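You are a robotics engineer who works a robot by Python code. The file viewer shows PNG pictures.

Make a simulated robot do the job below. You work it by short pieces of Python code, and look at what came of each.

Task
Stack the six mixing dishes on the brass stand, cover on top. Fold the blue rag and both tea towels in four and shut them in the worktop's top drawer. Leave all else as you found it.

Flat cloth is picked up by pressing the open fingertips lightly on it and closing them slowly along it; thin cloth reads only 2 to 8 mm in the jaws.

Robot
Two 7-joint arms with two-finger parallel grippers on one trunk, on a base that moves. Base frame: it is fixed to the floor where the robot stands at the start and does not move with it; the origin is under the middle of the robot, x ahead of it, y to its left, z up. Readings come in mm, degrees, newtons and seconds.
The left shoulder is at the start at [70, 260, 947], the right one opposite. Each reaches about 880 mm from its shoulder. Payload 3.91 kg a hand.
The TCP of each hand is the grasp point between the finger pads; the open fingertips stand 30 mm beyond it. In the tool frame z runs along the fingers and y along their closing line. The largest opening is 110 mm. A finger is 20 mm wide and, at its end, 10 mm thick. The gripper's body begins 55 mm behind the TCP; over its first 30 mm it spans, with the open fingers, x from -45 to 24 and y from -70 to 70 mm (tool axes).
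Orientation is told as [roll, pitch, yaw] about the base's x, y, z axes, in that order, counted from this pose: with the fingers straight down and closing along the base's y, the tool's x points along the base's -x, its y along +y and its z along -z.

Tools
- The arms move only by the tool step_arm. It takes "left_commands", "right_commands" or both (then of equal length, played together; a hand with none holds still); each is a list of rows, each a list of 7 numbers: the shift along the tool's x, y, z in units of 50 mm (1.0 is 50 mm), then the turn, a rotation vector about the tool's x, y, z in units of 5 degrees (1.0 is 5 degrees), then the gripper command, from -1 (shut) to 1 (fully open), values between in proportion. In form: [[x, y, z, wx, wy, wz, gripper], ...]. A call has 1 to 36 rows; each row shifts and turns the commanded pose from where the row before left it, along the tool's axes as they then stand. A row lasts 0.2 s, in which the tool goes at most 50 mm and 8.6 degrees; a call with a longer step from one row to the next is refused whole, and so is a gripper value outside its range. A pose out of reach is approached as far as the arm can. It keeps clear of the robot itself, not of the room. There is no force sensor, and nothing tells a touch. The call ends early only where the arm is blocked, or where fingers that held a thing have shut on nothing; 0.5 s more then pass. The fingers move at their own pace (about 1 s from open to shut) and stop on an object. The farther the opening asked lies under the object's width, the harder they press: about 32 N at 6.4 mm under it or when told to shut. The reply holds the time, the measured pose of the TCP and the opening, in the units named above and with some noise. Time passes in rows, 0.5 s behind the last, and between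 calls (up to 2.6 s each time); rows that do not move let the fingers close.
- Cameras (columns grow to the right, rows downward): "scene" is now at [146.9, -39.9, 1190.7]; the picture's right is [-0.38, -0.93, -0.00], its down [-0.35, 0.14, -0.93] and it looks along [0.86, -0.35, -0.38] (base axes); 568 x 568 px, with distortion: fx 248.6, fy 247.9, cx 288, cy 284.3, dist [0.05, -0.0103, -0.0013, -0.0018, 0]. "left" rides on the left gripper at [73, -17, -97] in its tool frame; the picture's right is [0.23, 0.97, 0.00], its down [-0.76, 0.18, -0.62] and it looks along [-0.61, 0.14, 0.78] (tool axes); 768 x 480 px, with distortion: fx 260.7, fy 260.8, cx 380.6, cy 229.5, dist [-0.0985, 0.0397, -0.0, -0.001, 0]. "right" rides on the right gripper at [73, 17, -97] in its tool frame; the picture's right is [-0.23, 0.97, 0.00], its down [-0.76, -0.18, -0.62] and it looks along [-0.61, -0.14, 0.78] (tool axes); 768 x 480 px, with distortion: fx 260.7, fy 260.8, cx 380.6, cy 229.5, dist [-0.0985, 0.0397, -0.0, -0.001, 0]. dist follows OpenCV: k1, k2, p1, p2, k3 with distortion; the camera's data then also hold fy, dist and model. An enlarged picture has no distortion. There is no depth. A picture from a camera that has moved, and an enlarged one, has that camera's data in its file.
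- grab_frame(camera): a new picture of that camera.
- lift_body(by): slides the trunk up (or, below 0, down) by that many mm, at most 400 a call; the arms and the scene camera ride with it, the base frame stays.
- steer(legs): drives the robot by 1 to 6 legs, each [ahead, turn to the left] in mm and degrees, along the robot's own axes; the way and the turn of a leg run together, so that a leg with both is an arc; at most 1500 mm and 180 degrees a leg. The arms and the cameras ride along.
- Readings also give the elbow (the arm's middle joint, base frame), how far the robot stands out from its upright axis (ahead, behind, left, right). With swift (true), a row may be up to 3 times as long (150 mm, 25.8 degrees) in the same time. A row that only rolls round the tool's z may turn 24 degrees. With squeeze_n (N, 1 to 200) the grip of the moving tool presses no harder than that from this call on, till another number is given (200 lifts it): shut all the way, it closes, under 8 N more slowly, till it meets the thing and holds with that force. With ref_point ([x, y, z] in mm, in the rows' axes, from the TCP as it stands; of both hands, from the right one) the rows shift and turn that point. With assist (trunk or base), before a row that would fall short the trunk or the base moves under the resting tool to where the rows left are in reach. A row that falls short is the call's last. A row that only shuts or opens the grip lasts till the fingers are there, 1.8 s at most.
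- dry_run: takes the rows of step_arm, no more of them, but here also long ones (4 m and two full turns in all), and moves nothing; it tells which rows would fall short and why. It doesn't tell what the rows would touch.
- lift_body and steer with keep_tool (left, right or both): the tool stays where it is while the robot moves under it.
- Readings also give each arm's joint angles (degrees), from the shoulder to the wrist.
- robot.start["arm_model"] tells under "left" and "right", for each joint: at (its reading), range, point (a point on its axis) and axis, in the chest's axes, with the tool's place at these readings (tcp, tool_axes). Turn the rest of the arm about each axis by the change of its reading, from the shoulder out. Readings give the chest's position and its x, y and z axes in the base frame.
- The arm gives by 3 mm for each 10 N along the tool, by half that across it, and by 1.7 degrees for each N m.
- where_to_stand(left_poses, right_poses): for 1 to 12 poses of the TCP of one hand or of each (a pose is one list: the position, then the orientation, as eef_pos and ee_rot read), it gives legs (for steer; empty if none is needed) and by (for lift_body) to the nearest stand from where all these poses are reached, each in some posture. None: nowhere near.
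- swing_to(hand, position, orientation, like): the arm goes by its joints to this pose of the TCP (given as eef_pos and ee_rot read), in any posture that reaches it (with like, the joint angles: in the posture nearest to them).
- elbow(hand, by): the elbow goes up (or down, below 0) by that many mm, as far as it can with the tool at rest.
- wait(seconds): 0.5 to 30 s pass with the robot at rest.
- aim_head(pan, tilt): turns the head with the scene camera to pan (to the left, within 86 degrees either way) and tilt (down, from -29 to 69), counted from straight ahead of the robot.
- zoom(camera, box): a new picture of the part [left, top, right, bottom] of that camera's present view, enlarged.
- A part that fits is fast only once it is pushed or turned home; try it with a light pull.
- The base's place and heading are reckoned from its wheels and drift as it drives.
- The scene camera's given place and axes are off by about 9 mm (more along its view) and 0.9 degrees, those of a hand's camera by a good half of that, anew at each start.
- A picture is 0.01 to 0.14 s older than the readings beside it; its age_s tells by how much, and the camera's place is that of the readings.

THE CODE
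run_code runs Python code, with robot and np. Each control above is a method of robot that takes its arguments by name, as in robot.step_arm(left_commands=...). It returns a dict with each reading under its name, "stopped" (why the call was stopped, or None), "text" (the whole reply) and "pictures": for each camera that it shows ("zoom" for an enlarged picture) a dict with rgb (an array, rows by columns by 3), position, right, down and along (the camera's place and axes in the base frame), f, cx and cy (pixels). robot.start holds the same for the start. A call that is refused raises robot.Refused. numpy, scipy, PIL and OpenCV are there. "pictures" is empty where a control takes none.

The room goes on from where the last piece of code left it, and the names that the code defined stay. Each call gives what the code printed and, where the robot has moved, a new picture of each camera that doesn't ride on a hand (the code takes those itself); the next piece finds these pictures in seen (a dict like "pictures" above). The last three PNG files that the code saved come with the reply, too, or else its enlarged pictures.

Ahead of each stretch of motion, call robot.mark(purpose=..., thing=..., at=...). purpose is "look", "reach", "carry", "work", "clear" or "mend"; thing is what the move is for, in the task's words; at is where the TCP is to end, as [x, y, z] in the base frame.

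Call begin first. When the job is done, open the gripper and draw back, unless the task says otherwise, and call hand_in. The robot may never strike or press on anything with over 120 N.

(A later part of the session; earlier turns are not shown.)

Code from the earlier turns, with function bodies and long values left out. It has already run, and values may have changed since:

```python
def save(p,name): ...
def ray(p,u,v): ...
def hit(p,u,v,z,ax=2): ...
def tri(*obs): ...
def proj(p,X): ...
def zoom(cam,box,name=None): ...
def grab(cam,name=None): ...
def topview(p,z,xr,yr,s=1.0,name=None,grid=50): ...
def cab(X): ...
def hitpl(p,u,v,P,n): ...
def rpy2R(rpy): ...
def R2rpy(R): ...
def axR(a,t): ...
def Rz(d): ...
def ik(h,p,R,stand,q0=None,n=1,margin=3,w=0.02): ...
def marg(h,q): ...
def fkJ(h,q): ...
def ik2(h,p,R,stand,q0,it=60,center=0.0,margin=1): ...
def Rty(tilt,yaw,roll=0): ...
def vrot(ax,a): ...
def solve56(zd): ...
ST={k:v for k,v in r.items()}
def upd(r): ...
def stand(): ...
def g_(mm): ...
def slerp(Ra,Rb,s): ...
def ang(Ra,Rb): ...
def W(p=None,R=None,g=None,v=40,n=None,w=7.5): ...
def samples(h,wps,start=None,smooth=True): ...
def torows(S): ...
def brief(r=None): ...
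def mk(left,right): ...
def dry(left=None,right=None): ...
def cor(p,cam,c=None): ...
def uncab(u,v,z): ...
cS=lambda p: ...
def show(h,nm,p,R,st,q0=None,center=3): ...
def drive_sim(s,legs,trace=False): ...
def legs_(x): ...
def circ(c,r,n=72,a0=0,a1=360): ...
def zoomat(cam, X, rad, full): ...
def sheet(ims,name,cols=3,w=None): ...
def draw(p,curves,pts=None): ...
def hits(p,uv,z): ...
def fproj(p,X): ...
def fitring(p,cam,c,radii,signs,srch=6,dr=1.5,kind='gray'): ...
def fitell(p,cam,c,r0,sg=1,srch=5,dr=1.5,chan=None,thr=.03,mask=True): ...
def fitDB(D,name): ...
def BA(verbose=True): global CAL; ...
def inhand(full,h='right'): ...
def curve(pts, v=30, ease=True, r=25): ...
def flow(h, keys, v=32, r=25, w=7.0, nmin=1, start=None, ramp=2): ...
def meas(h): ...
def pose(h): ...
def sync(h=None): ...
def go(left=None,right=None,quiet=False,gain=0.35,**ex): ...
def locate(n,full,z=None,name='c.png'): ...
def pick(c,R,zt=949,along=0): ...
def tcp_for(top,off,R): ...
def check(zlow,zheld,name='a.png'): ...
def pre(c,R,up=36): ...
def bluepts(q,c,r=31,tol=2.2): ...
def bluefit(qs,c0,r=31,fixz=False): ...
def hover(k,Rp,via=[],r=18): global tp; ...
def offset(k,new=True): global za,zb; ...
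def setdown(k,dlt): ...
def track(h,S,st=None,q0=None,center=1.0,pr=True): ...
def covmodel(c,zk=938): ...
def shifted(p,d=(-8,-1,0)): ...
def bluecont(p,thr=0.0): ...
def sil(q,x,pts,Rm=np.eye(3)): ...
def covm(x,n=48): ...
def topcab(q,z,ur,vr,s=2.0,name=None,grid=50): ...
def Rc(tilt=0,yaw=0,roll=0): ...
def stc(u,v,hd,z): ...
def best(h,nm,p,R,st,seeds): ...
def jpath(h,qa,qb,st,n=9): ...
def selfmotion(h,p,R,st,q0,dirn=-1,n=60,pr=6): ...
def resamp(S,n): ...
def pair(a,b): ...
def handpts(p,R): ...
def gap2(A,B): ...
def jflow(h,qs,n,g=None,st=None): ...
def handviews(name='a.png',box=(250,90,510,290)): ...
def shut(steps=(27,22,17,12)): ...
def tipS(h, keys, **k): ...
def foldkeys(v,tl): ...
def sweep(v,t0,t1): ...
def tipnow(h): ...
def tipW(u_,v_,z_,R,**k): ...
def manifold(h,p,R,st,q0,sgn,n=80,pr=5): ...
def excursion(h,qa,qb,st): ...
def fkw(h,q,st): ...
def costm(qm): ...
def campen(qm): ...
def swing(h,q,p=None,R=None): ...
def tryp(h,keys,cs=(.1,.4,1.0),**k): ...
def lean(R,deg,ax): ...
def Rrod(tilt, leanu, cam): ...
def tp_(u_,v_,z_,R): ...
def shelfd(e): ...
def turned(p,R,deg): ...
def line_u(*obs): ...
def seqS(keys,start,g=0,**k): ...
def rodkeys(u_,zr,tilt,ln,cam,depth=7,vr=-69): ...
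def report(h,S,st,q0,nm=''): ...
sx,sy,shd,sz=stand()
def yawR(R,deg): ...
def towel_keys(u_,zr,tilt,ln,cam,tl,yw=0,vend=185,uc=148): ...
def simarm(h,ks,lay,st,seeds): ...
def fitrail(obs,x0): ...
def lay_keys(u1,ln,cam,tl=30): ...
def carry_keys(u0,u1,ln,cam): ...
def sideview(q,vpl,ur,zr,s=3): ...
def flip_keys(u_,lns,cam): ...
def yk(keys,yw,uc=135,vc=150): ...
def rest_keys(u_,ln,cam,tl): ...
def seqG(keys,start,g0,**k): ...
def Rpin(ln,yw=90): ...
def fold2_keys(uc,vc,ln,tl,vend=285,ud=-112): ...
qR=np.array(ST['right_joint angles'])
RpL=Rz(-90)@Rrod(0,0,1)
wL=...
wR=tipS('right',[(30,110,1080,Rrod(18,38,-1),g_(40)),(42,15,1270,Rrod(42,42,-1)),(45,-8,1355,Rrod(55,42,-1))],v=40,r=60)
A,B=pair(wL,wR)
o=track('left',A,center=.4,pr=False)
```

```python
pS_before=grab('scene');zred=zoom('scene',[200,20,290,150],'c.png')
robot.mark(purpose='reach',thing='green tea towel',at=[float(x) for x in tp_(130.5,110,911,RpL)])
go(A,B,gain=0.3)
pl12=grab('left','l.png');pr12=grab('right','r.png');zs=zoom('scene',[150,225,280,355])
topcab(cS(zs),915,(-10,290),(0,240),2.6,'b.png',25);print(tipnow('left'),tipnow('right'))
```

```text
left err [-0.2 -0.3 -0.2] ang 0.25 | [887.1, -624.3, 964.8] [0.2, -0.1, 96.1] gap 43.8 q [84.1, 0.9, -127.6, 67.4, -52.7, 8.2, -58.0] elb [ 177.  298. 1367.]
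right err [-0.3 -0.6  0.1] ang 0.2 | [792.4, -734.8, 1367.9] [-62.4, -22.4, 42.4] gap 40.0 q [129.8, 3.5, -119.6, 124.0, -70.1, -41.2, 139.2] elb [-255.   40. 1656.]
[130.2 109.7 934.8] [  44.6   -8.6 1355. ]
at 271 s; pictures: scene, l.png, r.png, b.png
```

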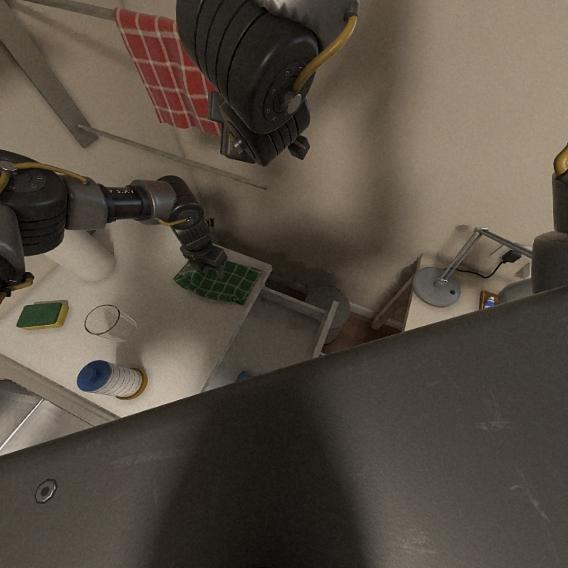

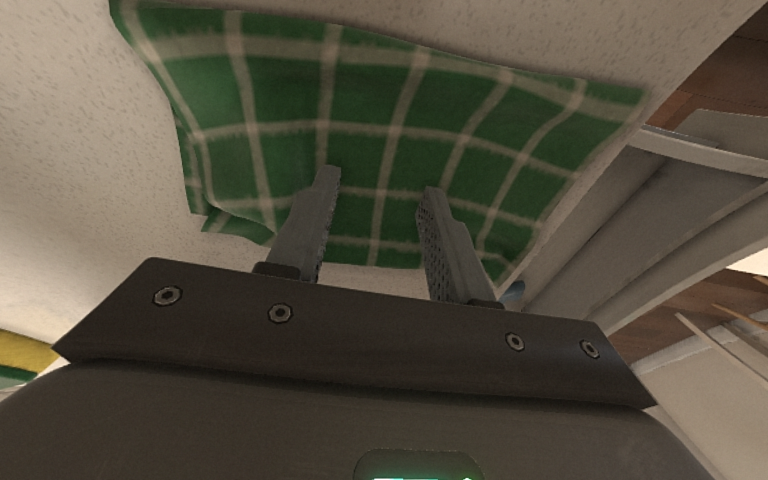

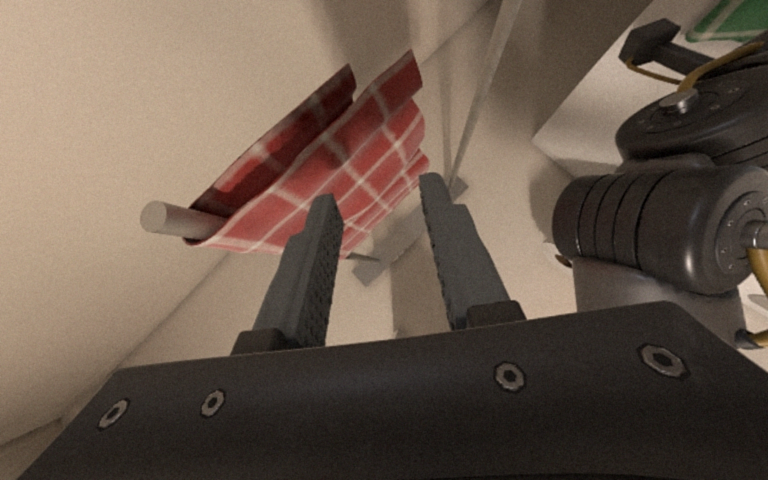

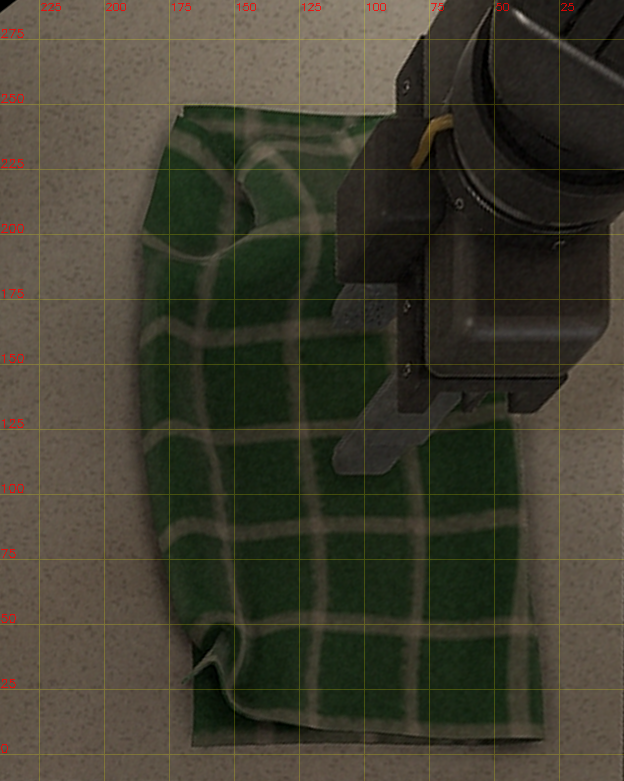

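```python
q=cor(pl12,'left')
for nm,a,b in (('mid stripe',383,193),('mid stripe2',397,130),('far lower corner',190,212),('near fold',645,90),('near lower',497,281),('fold mid',423,46),('hem mid',372,267)): print(nm,cab(hit(q,a,b,914)))
zr1=zoom('right',[120,30,450,270],'a.png');zr2=zoom('right',[310,35,440,125],'b.png')
save(zred,'c.png')
```

```text
mid stripe [125.8 121.  914. ]
mid stripe2 [127.8  82.6 914. ]
far lower corner [245.9 163.1 914. ]
near fold [ 14.6  33.5 914. ]
near lower [ 15.  179.5 914. ]
fold mid [126.6  43.9 914. ]
hem mid [118.4 185.6 914. ]
at 271 s; pictures: a.png, b.png, c.png
```

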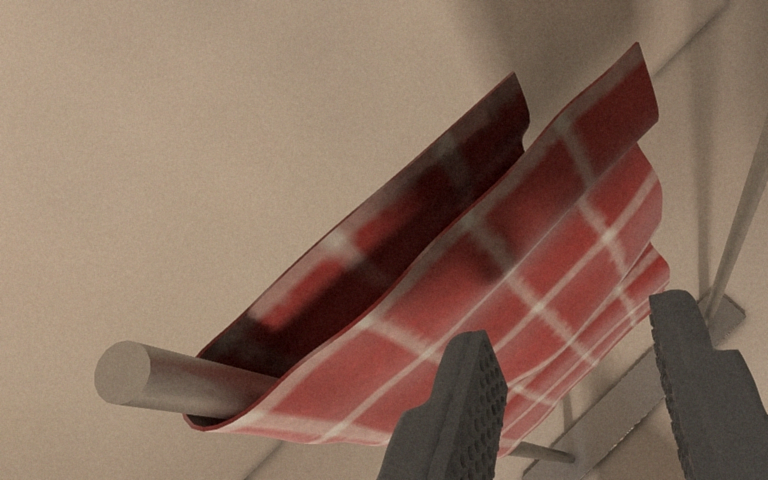

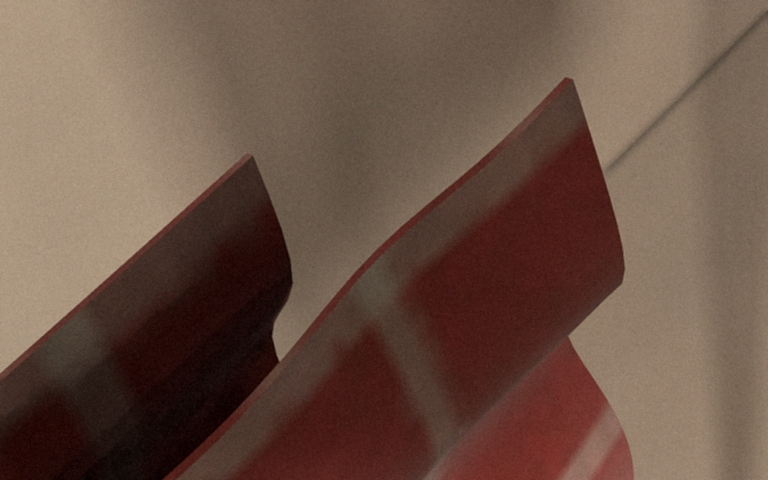

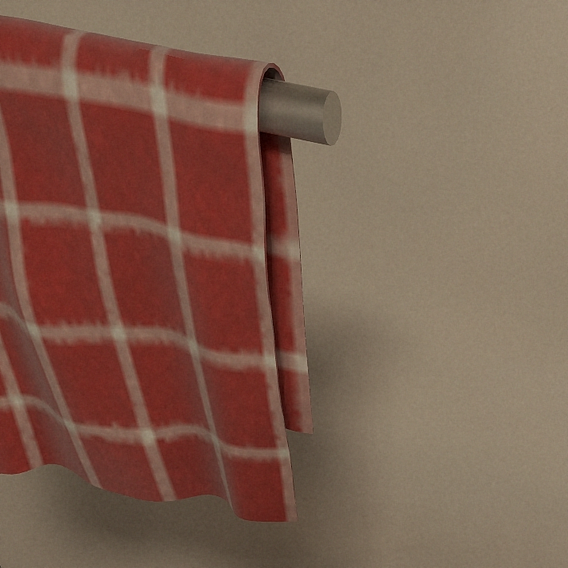

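```python
cr1=cor(zr1,'right');cr2=cor(zr2,'right');csr=cS(zred)
for nm,o1,o2 in (('rail end',(cr1,122,373),(csr,333,117)),('front corner',(cr2,571,78),(csr,296,521)),('back corner',(cr2,250,155),(csr,313,433)),
   ('front s1',(cr2,366,266),(csr,288,452)),('front s2',(cr1,465,219),(csr,275,361)),('front s3',(cr1,362,314),(csr,266,254)),('front s4',(cr1,248,409),(csr,258,118)),('back s1',(cr1,440,139),(csr,307,366)),('back s2',(cr1,332,231),(csr,300,250))):
    X,e=tri(o1,o2);print(nm,cab(X),e)
```

```text
rail end [   8.   -61.7 1427.1] [0.1, 0.1]
front corner [  42.   -55.6 1282.5] [1.1, 1.1]
back corner [  36.5  -71.5 1313.5] [0.9, 0.9]
front s1 [  40.9  -55.9 1312.7] [0.8, 0.8]
front s2 [  37.7  -51.1 1351. ] [0.6, 0.6]
front s3 [  35.2  -51.  1387.4] [0.3, 0.3]
front s4 [  33.6  -54.4 1425.5] [0.5, 0.5]
back s1 [  35.   -71.2 1340.6] [0.9, 0.9]
back s2 [  35.3  -75.7 1378.7] [0.0, 0.0]
at 271 s; pictures: none, as the robot has not moved
```

```python
go([tipW(128.5,112,916,RpL,n=2),tipW(128.5,112,910.5,RpL,n=2)]+shut((35,26,17)),None,gain=0)
za=zoom('left',[230,10,550,260],'a.png');zs=zoom('scene',[160,230,270,330],'b.png');print(tipnow('left'))
```

```text
left err [-0.1 -0.5  1.7] ang 0.44 | [885.0, -622.7, 942.2] [-0.1, 0.3, 96.3] gap 2.2 q [81.5, 0.1, -128.5, 65.0, -51.1, 7.0, -58.7] elb [ 171.  299. 1349.]
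[128.4 111.3 912.2]
at 274 s; pictures: scene, a.png, b.png
```

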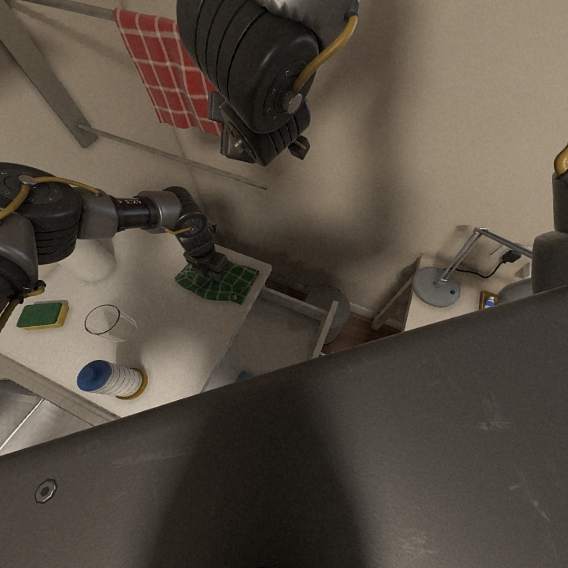

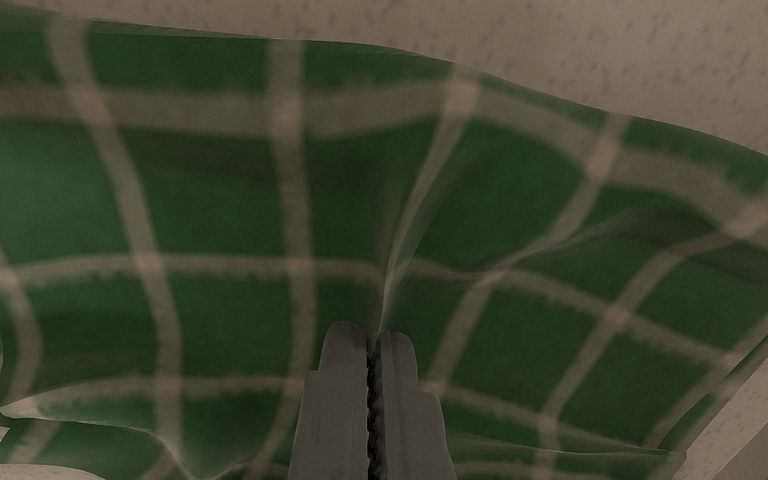

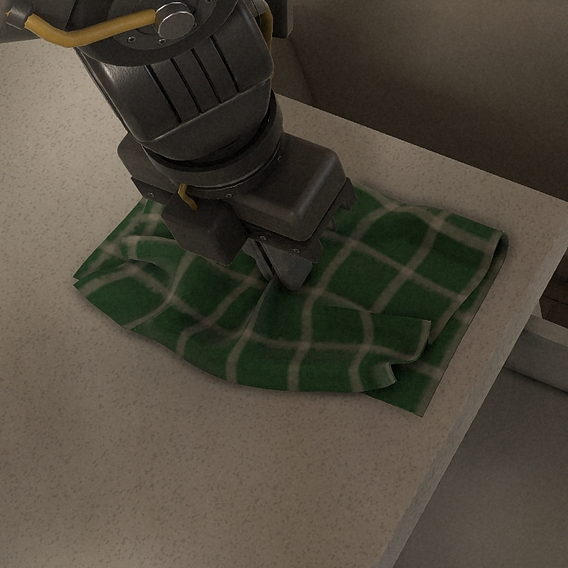

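```python
zs=zoom('scene',[150,225,280,355]);topcab(cS(zs),915,(-10,290),(0,240),2.6,'b.png',25);pl13=grab('left','l.png')
```

```text
at 274 s; pictures: b.png, l.png
```

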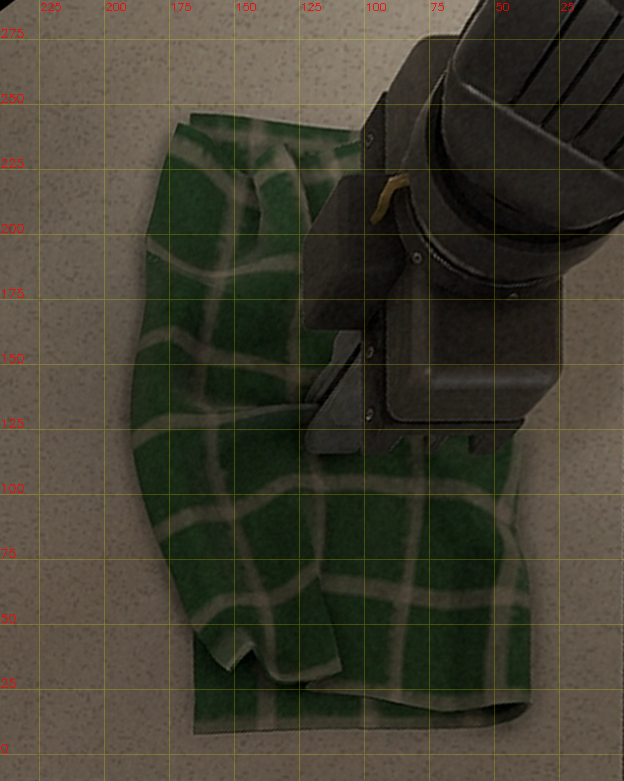

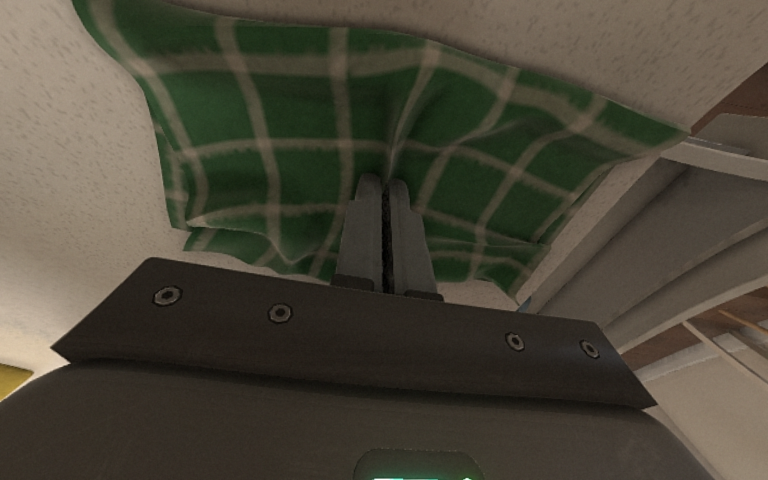

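```python
robot.mark(purpose='mend',thing='green tea towel',at=[float(x) for x in tp_(128.5,54,911,RpL)])
go([W(g=g_(24),n=1),W(g=g_(45),n=1),tipW(128.5,110,926,RpL,n=1),tipW(128.5,85,934,RpL,g=g_(76),n=1),tipW(128.5,58,932,RpL,n=2)],None,gain=0)
pl14=grab('left','l.png');zs=zoom('scene',[150,225,280,355]);topcab(cS(zs),915,(-10,290),(0,240),2.6,'b.png',25);print(tipnow('left'))
```

```text
left err [-0.2 -0.8  0.6] ang 0.32 | [890.5, -676.7, 962.6] [0.0, -0.1, 96.3] gap 75.8 q [80.2, -8.6, -128.2, 45.3, -55.9, 17.3, -66.5] elb [ 121.  269. 1342.]
[128.2  57.3 932.6]
at 277 s; pictures: scene, l.png, b.png
```

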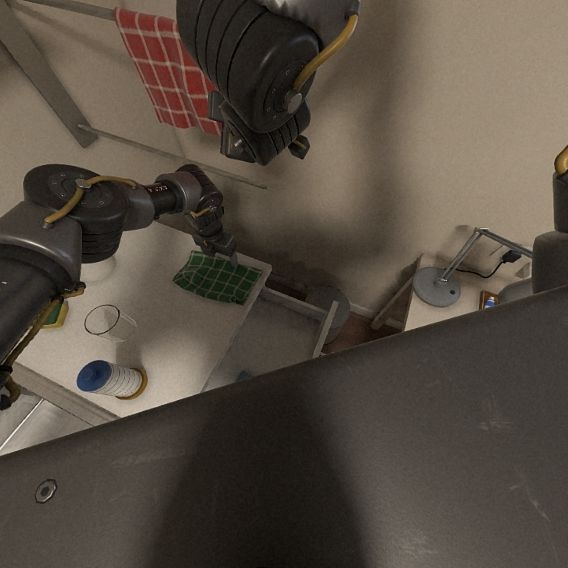

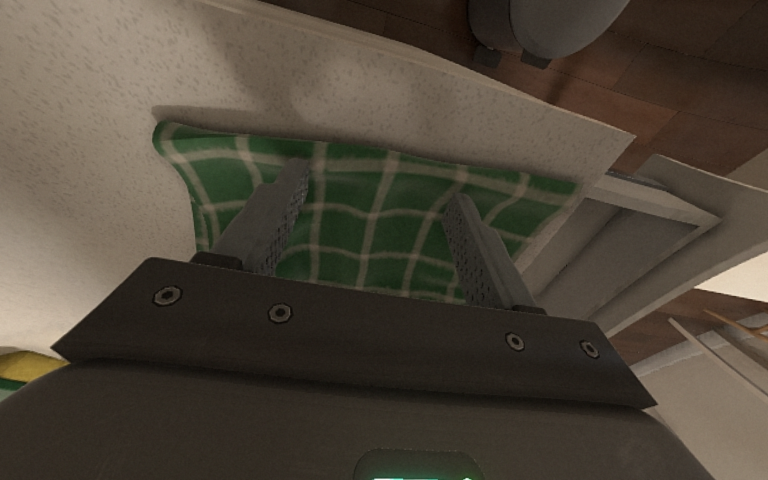

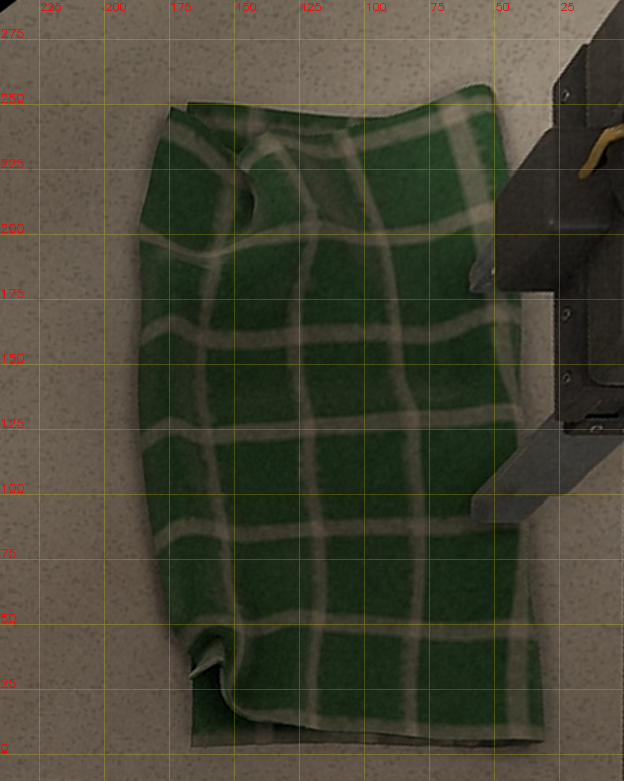

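```python
q=cor(pl14,'left');print(cab(hit(q,320,141,916)),cab(hit(q,393,151,916)),cab(hit(q,464,166,916)))
go([tipW(128.5,52.5,917,RpL,n=2),tipW(128.5,52.5,910.3,RpL,n=2),W(g=g_(60),n=1),W(g=g_(42),n=1),W(g=g_(26),n=1),W(g=g_(13),n=1)],None,gain=0)
pl14=grab('left','l.png');zs=zoom('scene',[150,225,280,355],'a.png');topcab(cS(zs),915,(-10,290),(0,240),2.6,'b.png',25);print(tipnow('left'))
```

```text
[163.4  43.5 916. ] [125.5  40.1 916. ] [ 85.3  38.8 916. ]
left err [-1.2 -1.   2.4] ang 0.1 | [890.1, -682.4, 942.7] [0.0, -0.1, 96.0] gap 12.8 q [75.5, -12.0, -127.6, 34.0, -57.5, 18.7, -73.1] elb [  95.  265. 1315.]
[127.2  51.6 912.7]
at 280 s; pictures: scene, l.png, a.png, b.png
```

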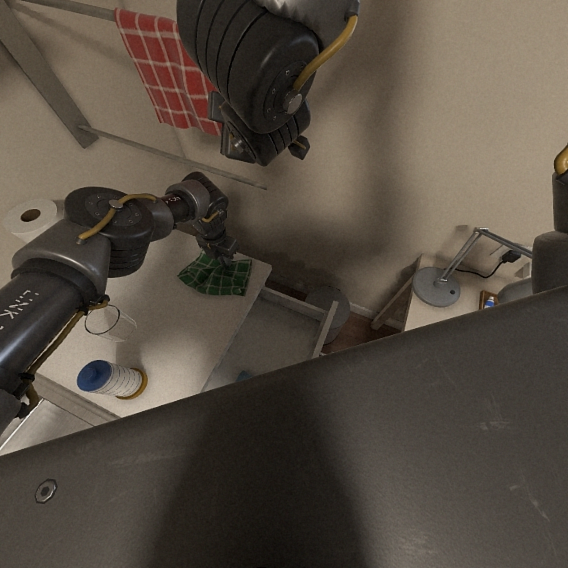

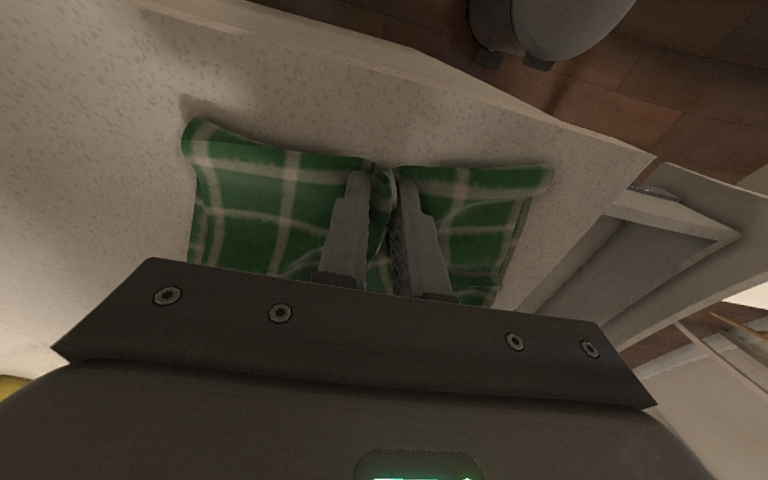

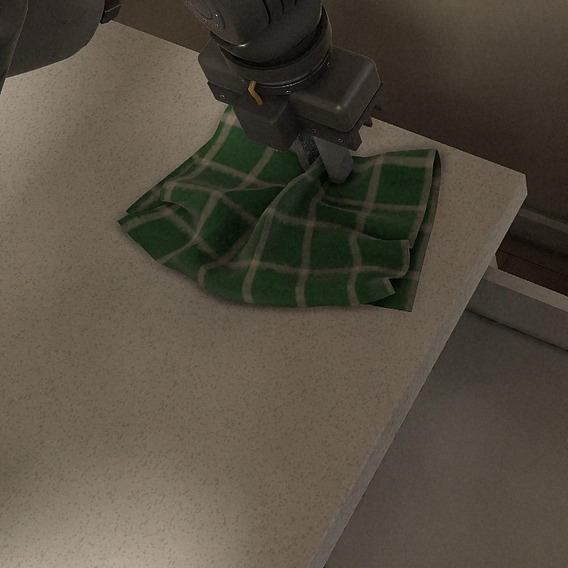

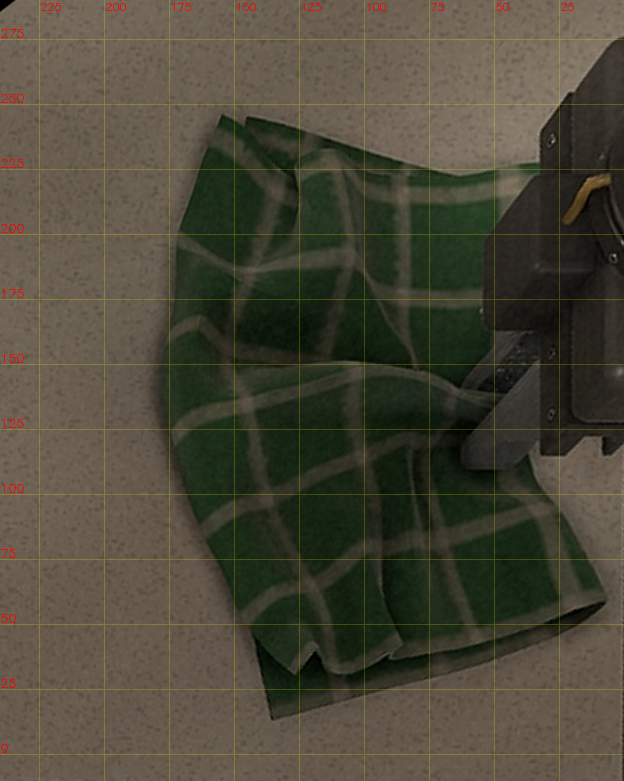

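```python
go([tipW(128.5,53,921,RpL,n=1),tipW(128.5,55,926,RpL,g=g_(50),n=2),tipW(130,80,932,RpL,n=2),tipW(131,105,926,RpL,n=2)],None,gain=0)
pl14=grab('left','l.png');zs=zoom('scene',[150,225,280,355],'a.png');topcab(cS(zs),915,(-10,290),(0,240),2.6,'b.png',25);print(tipnow('left'))
```

```text
left err [ 0.2 -0.5  0.3] ang 0.0 | [888.5, -629.4, 956.3] [0.0, 0.0, 96.0] gap 49.8 q [79.7, 1.5, -119.5, 62.2, -58.9, 4.0, -64.8] elb [ 175.  303. 1341.]
[131.1 104.5 926.3]
at 282 s; pictures: scene, l.png, a.png, b.png
```

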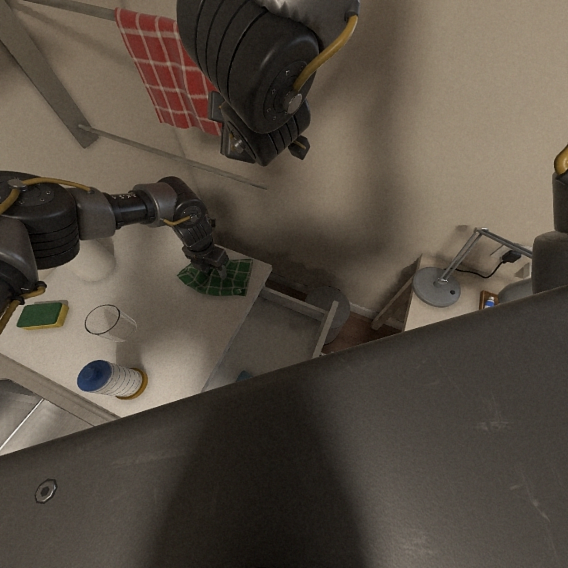

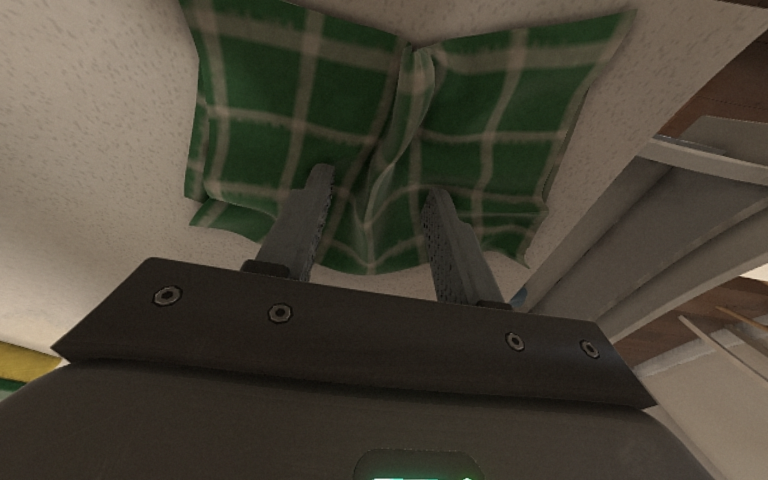

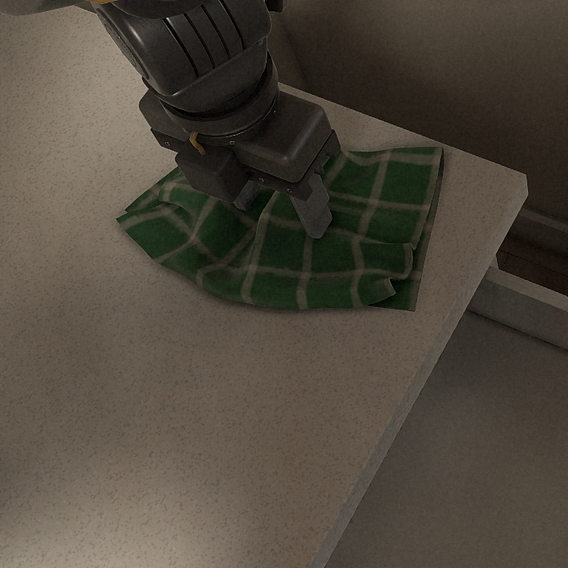

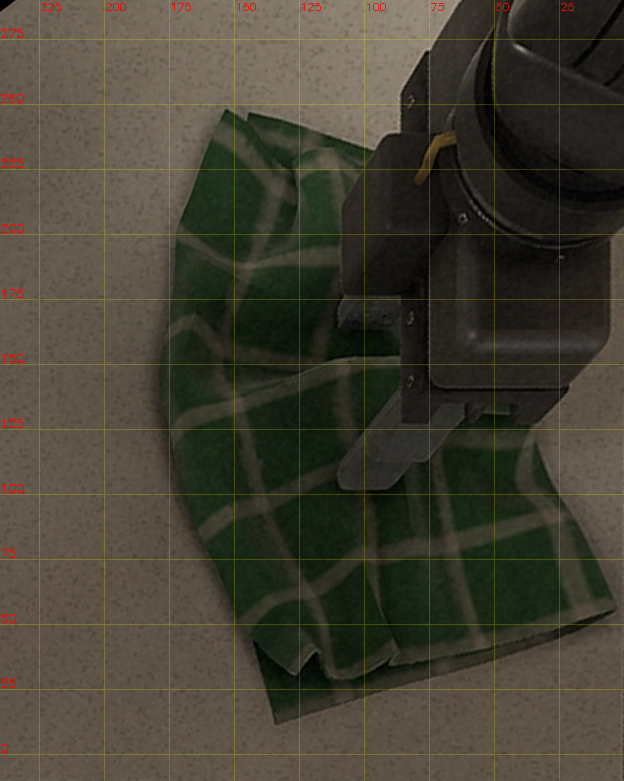

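```python
robot.mark(purpose='reach',thing='green tea towel',at=[float(x) for x in tp_(131,107,911.5,RpL)])
go([tipW(131,107,911.5,RpL,n=3)]+shut((36,20)),None,gain=0)
pl14=grab('left','l.png');zs=zoom('scene',[150,225,280,355],'a.png');topcab(cS(zs),915,(-10,290),(0,240),2.6,'b.png',25);print(tipnow('left'))
```

```text
left err [-0.1 -0.1  1.5] ang 0.1 | [888.0, -627.0, 943.0] [-0.1, 0.0, 96.0] gap 3.6 q [78.2, 1.2, -120.1, 60.8, -57.8, 3.5, -65.5] elb [ 172.  304. 1332.]
[130.9 106.9 913. ]
at 285 s; pictures: scene, l.png, a.png, b.png
```

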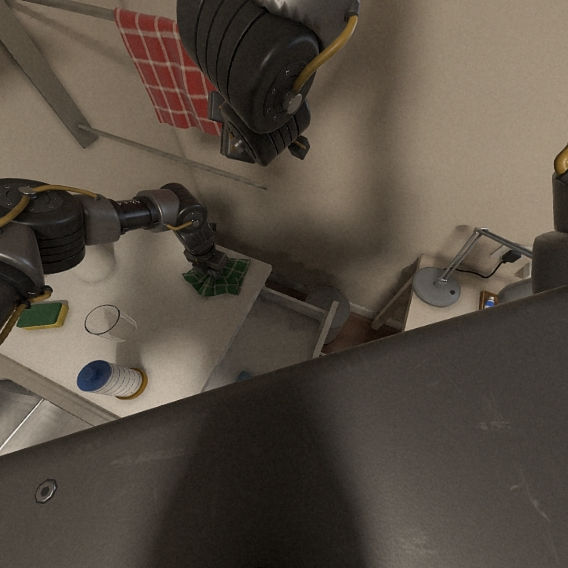

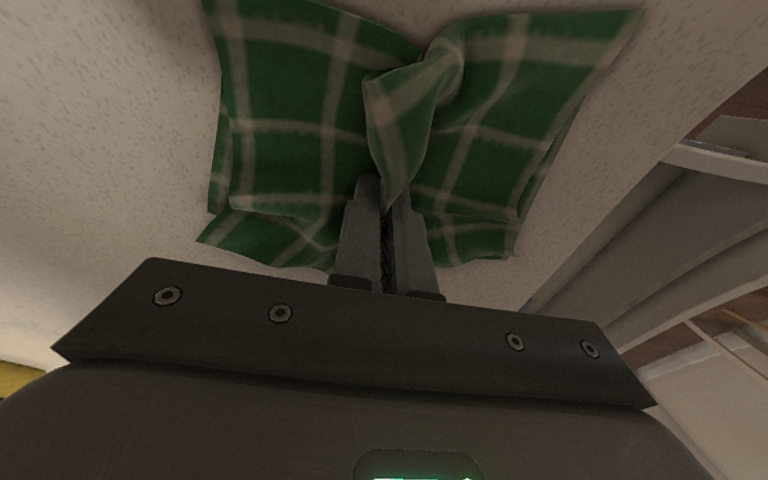

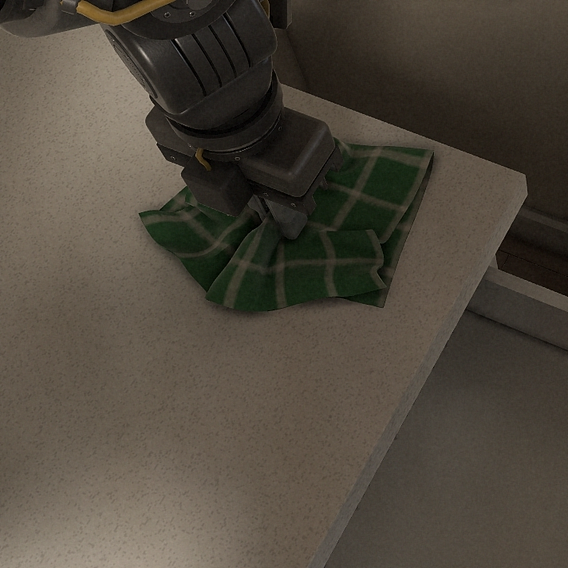

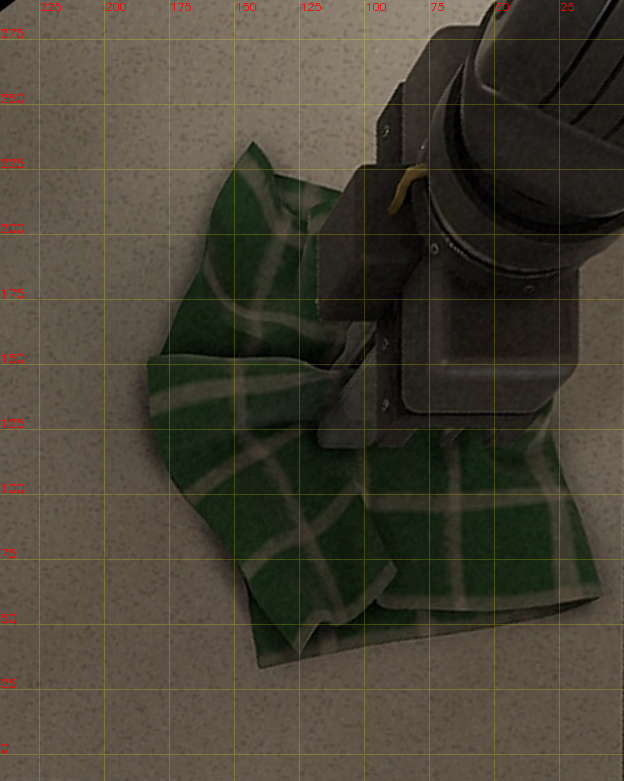

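```python
robot.mark(purpose='work',thing='green tea towel',at=[float(x) for x in tp_(125,109,1025,RpL)])
go(tipS('left',[(131,107,960,RpL),(125,109,1025,RpL)],v=18),None,gain=0.2)
pl14=grab('left','l.png');zs=zoom('scene',[160,210,260,310],'a.png');pr14=grab('right');print(tipnow('left'))
```

```text
left err [-0.   0.1  0.1] ang 0.1 | [881.9, -625.4, 1055.1] [-0.1, 0.0, 96.0] gap 3.4 q [89.6, 5.9, -113.2, 76.8, -67.3, 4.7, -57.4] elb [ 202.  314. 1409.]
[ 125.   109.1 1025.1]
at 288 s; pictures: scene, l.png, a.png
```

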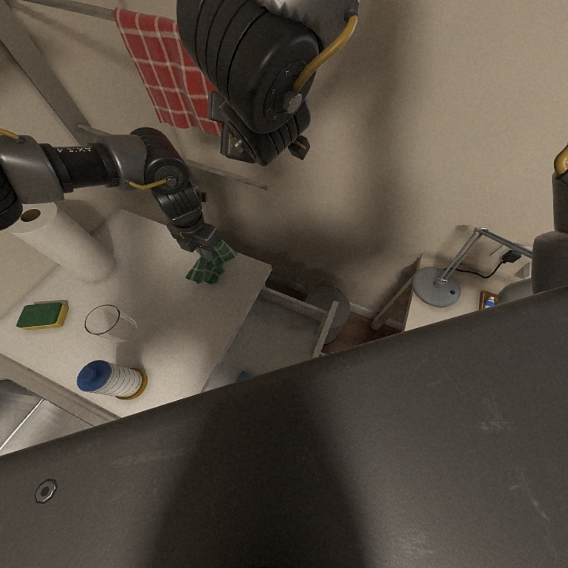

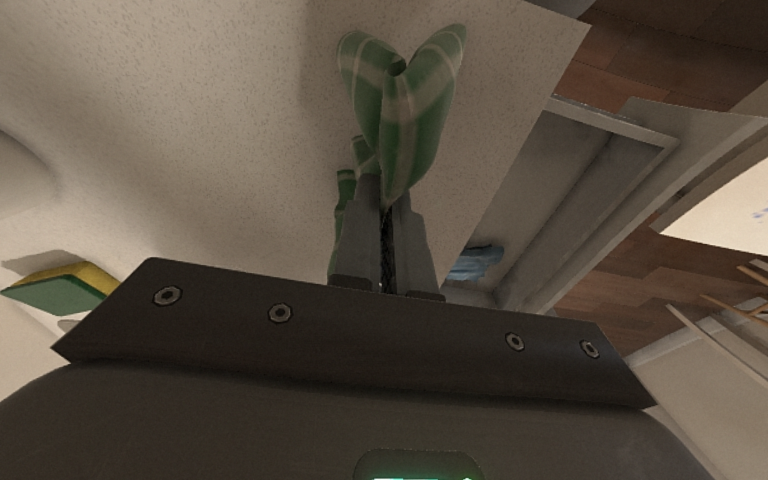

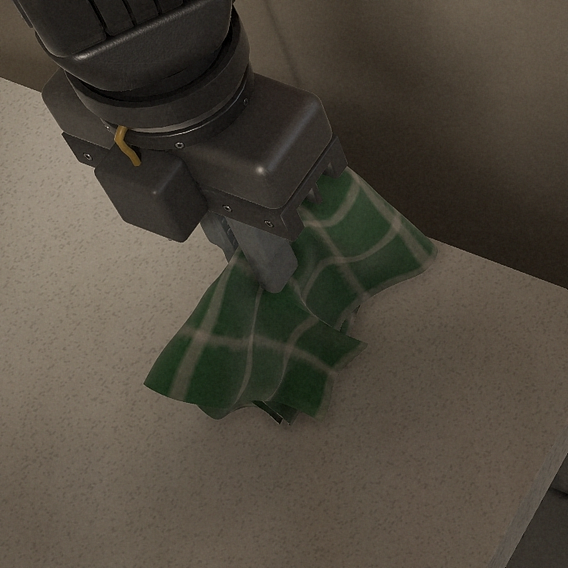

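```python
Rd0=Rrod(5,0,-1)
ks=[(10,125,1032,slerp(RpL,Rd0,.55)),(-108,138,1025,slerp(RpL,Rd0,.97)),(-116,125,895,Rd0)]
S=tipS('left',ks,v=30,r=50)
o=track('left',S,center=.4,pr=False);print(o[:,0].max(),o[:,1].min(),o[-1,2:].round())
S2=seqG([(-118,180,850,Rrod(14,0,-1)),(-120,225,812,Rrod(24,0,-1)),(-124,245,787,Rrod(30,0,-1)),(-124,285,800,Rrod(30,0,-1))],S[-1],-1,v=25)
o=track('left',S2,q0=o[-1,5:],center=.4,pr=False);print(o[:,0].max(),o[:,1].min(),o[-1,2:].round())
t=dry(S+S2[1:],None)
if 'every row' in t:
    robot.mark(purpose='carry',thing='green tea towel',at=[float(x) for x in tp_(-124,245,787,Rrod(30,0,-1))])
    go(S,None,gain=0.2)
    pl15=grab('left','l.png');zs=zoom('scene',[200,270,340,390],'a.png');print(tipnow('left'))
```

```text
8.652092540611063e-06 6.265905956488101 [  62.  259. 1298.   72.  -16. -119.   77.  -60.  -16. -125.]
0.00022339583229656162 3.8463359941219153 [ 132.  385. 1167.   51.    3. -143.  102.    5.  -67. -163.]
dry 29 every row is in reach
left err [ 0.7 -1.1 -0.1] ang 0.33 | [641.0, -633.3, 924.8] [-4.9, 0.1, 6.3] gap 3.4 q [70.6, -15.9, -117.1, 75.8, -61.6, -16.9, -126.7] elb [  64.  262. 1293.]
[-115.5  123.9  894.9]
at 293 s; pictures: scene, l.png, a.png
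```

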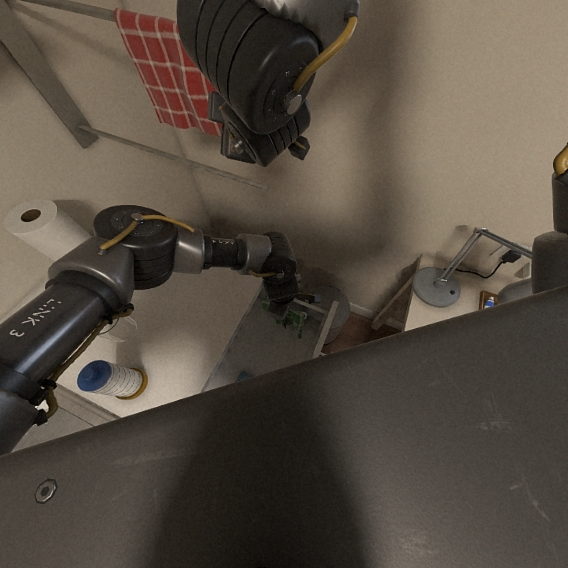

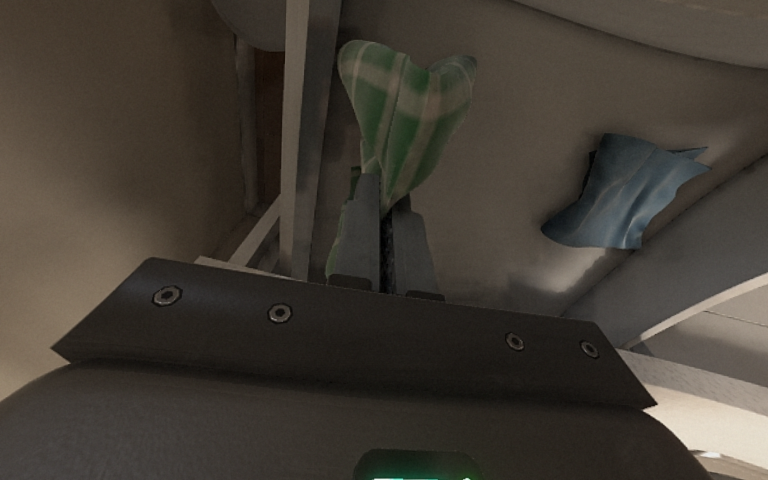

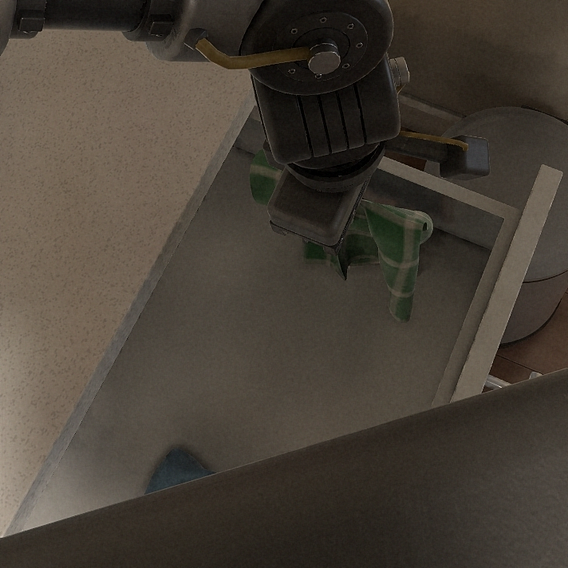

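```python
q=cor(pl15,'left');c=cS(zs)
for nm,o1,o2 in (('+v flare',(q,477,60),(c,402,320)),('-v flare',(q,350,42),(c,428,225))):
    X,e=tri(o1,o2);print(nm,cab(X),e)
for a,b in((541,232),(605,134),(588,152),(709,148),(640,248)): print(cab(hit(q,a,b,778)))
print('floor corner',cab(hit(c,494,252,770)))
za=zoom('left',[290,20,510,300],'b.png')
```

```text
+v flare [-182.7  164.2  814.6] [2.0, 2.0]
-v flare [-172.7   83.7  820.1] [1.5, 1.5]
[-55.4 312.  778. ]
[-164.5  302.6  778. ]
[-146.9  299.6  778. ]
[-175.   390.5  778. ]
[-68.7 433.1 778. ]
floor corner [-228.4   65.6  770. ]
at 293 s; pictures: b.png
```

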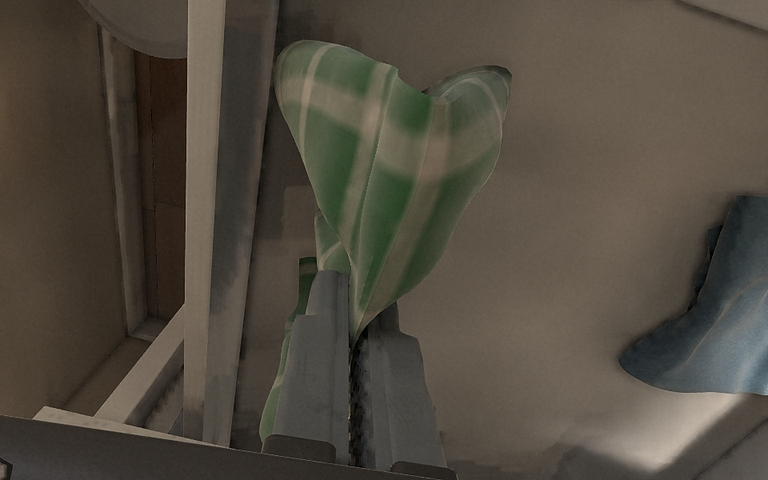

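```python
ks=[(-115,140,876,Rrod(28,0,-1)),(-117,196,848,Rrod(35,0,-1)),(-121,228,814,Rrod(33,0,-1)),(-124,240,789,Rrod(30,0,-1))]
S=tipS('left',ks,v=17,r=25)
o=track('left',S,center=.4,pr=False);print(o[:,0].max(),o[:,1].min(),o[-1,2:].round())
print('stack',min(np.hypot(max(0,np.hypot(x[2]-165,x[3]-472)-60),max(0,x[4]-1070)) for x in o))
t=dry(S,None)
if 'every row' in t:
    go(S,None,gain=0.2)
    pl15=grab('left','l.png');zs=zoom('scene',[200,270,340,390],'a.png');print(tipnow('left'))
```

```text
6.838428018960638e-05 7.459005144386776 [ 121.  375. 1169.   51.    1. -137.   94.   -6.  -61. -158.]
stack 109.65105082574208
dry 14 every row is in reach
left err [-0.2 -0.4 -0.3] ang 0.22 | [618.8, -506.8, 814.7] [-30.0, 0.1, 6.2] gap 3.4 q [55.1, -4.1, -143.5, 94.0, -9.8, -60.4, -145.5] elb [ 105.  344. 1188.]
[-124.3  239.6  788.7]
at 297 s; pictures: scene, l.png, a.png
```

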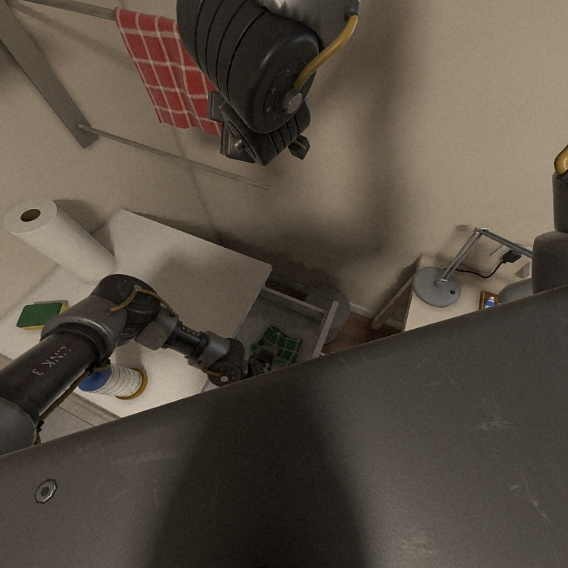

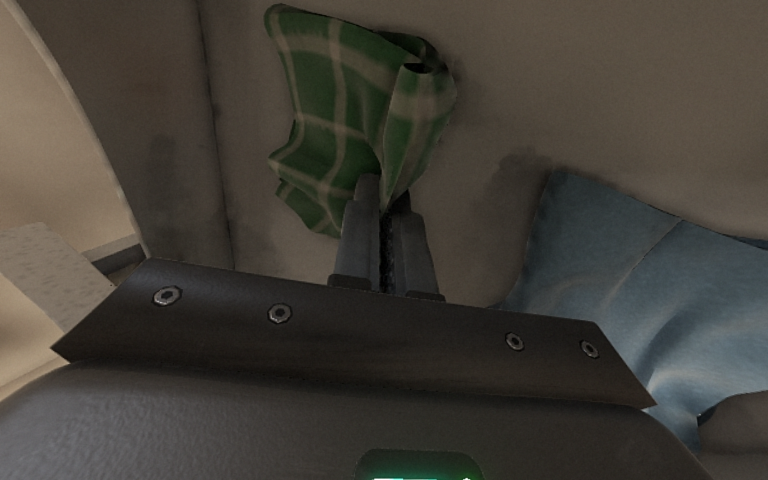

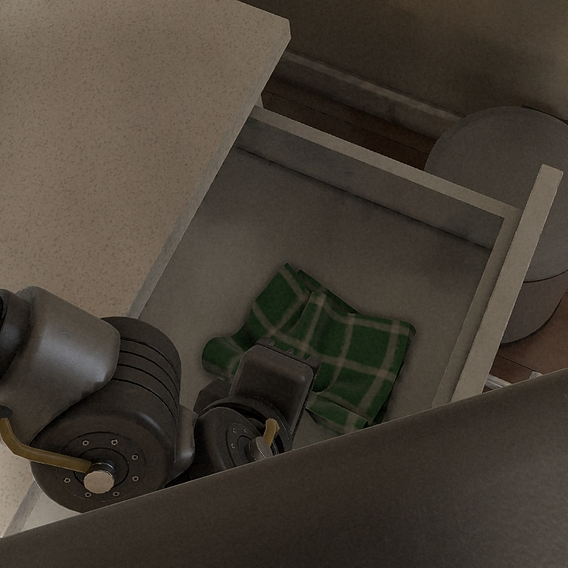

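```python
za=zoom('left',[245,0,485,150],'a.png');zb=zoom('left',[245,110,465,250],'b.png');zs=zoom('scene',[240,315,310,380],'c.png')
```

```text
at 297 s; pictures: a.png, b.png, c.png
```

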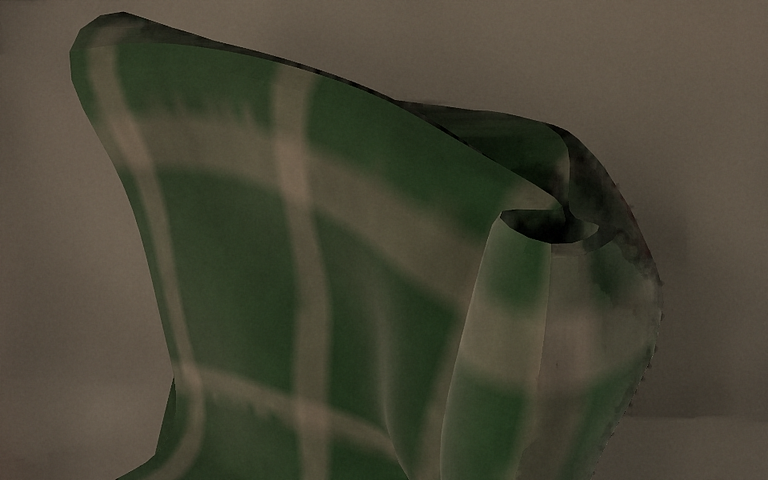

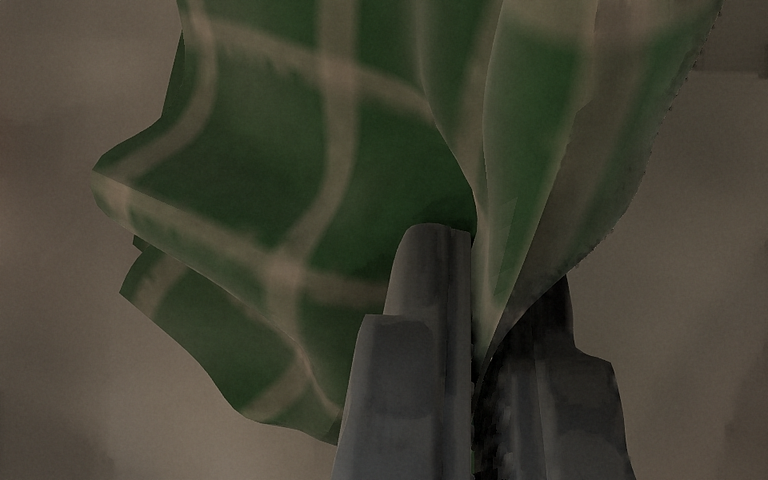

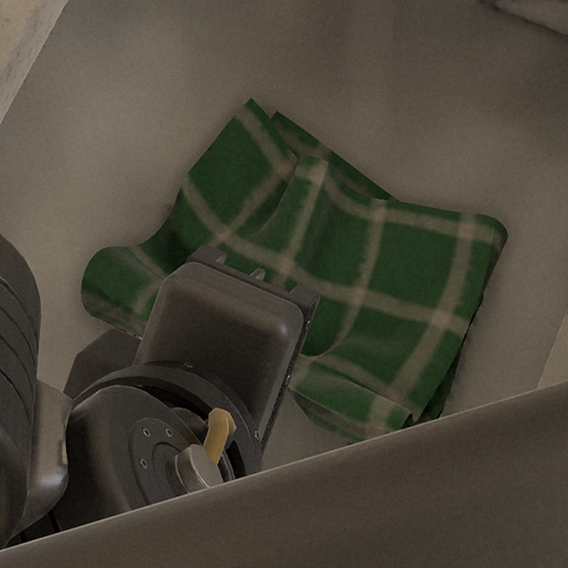

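```python
Rn=pose('left')[1]
SL=samples('left',[tipW(-124,240,792,Rn,g=g_(20),n=2)])
a=seqG([(-124,262,797,Rrod(27,0,-1)),(-124,292,806,Rrod(22,0,-1)),(-118,296,880,Rrod(15,0,-1))],SL[-1],g_(20),v=16,r=12,ramp=1)
A=SL+a[1:];o=track('left',A,center=.4,pr=False);print(o[:,0].max(),o[:,1].min(),o[-1,2:].round())
t=dry(A,None)
if 'every row' in t:
    robot.mark(purpose='clear',thing='green tea towel',at=[float(x) for x in A[-1][0]])
    go(A,None,gain=0.2)
    pl16=grab('left','l.png');zs=zoom('scene',[230,300,320,390],'c.png');za=zoom('left',[190,0,430,200],'a.png')
```

```text
0.00030974374250683343 6.04222151851323 [ 124.  347. 1197.   55.   -0. -117.  113.  -76.  -56. -105.]
dry 11 every row is in reach
left err [ 0.  -0.5 -0.2] ang 0.3 | [619.9, -457.7, 908.8] [-15.3, 0.0, 6.0] gap 20.6 q [54.4, 0.6, -115.5, 112.9, -76.3, -57.3, -106.3] elb [ 126.  353. 1193.]
at 299 s; pictures: scene, l.png, c.png, a.png
```

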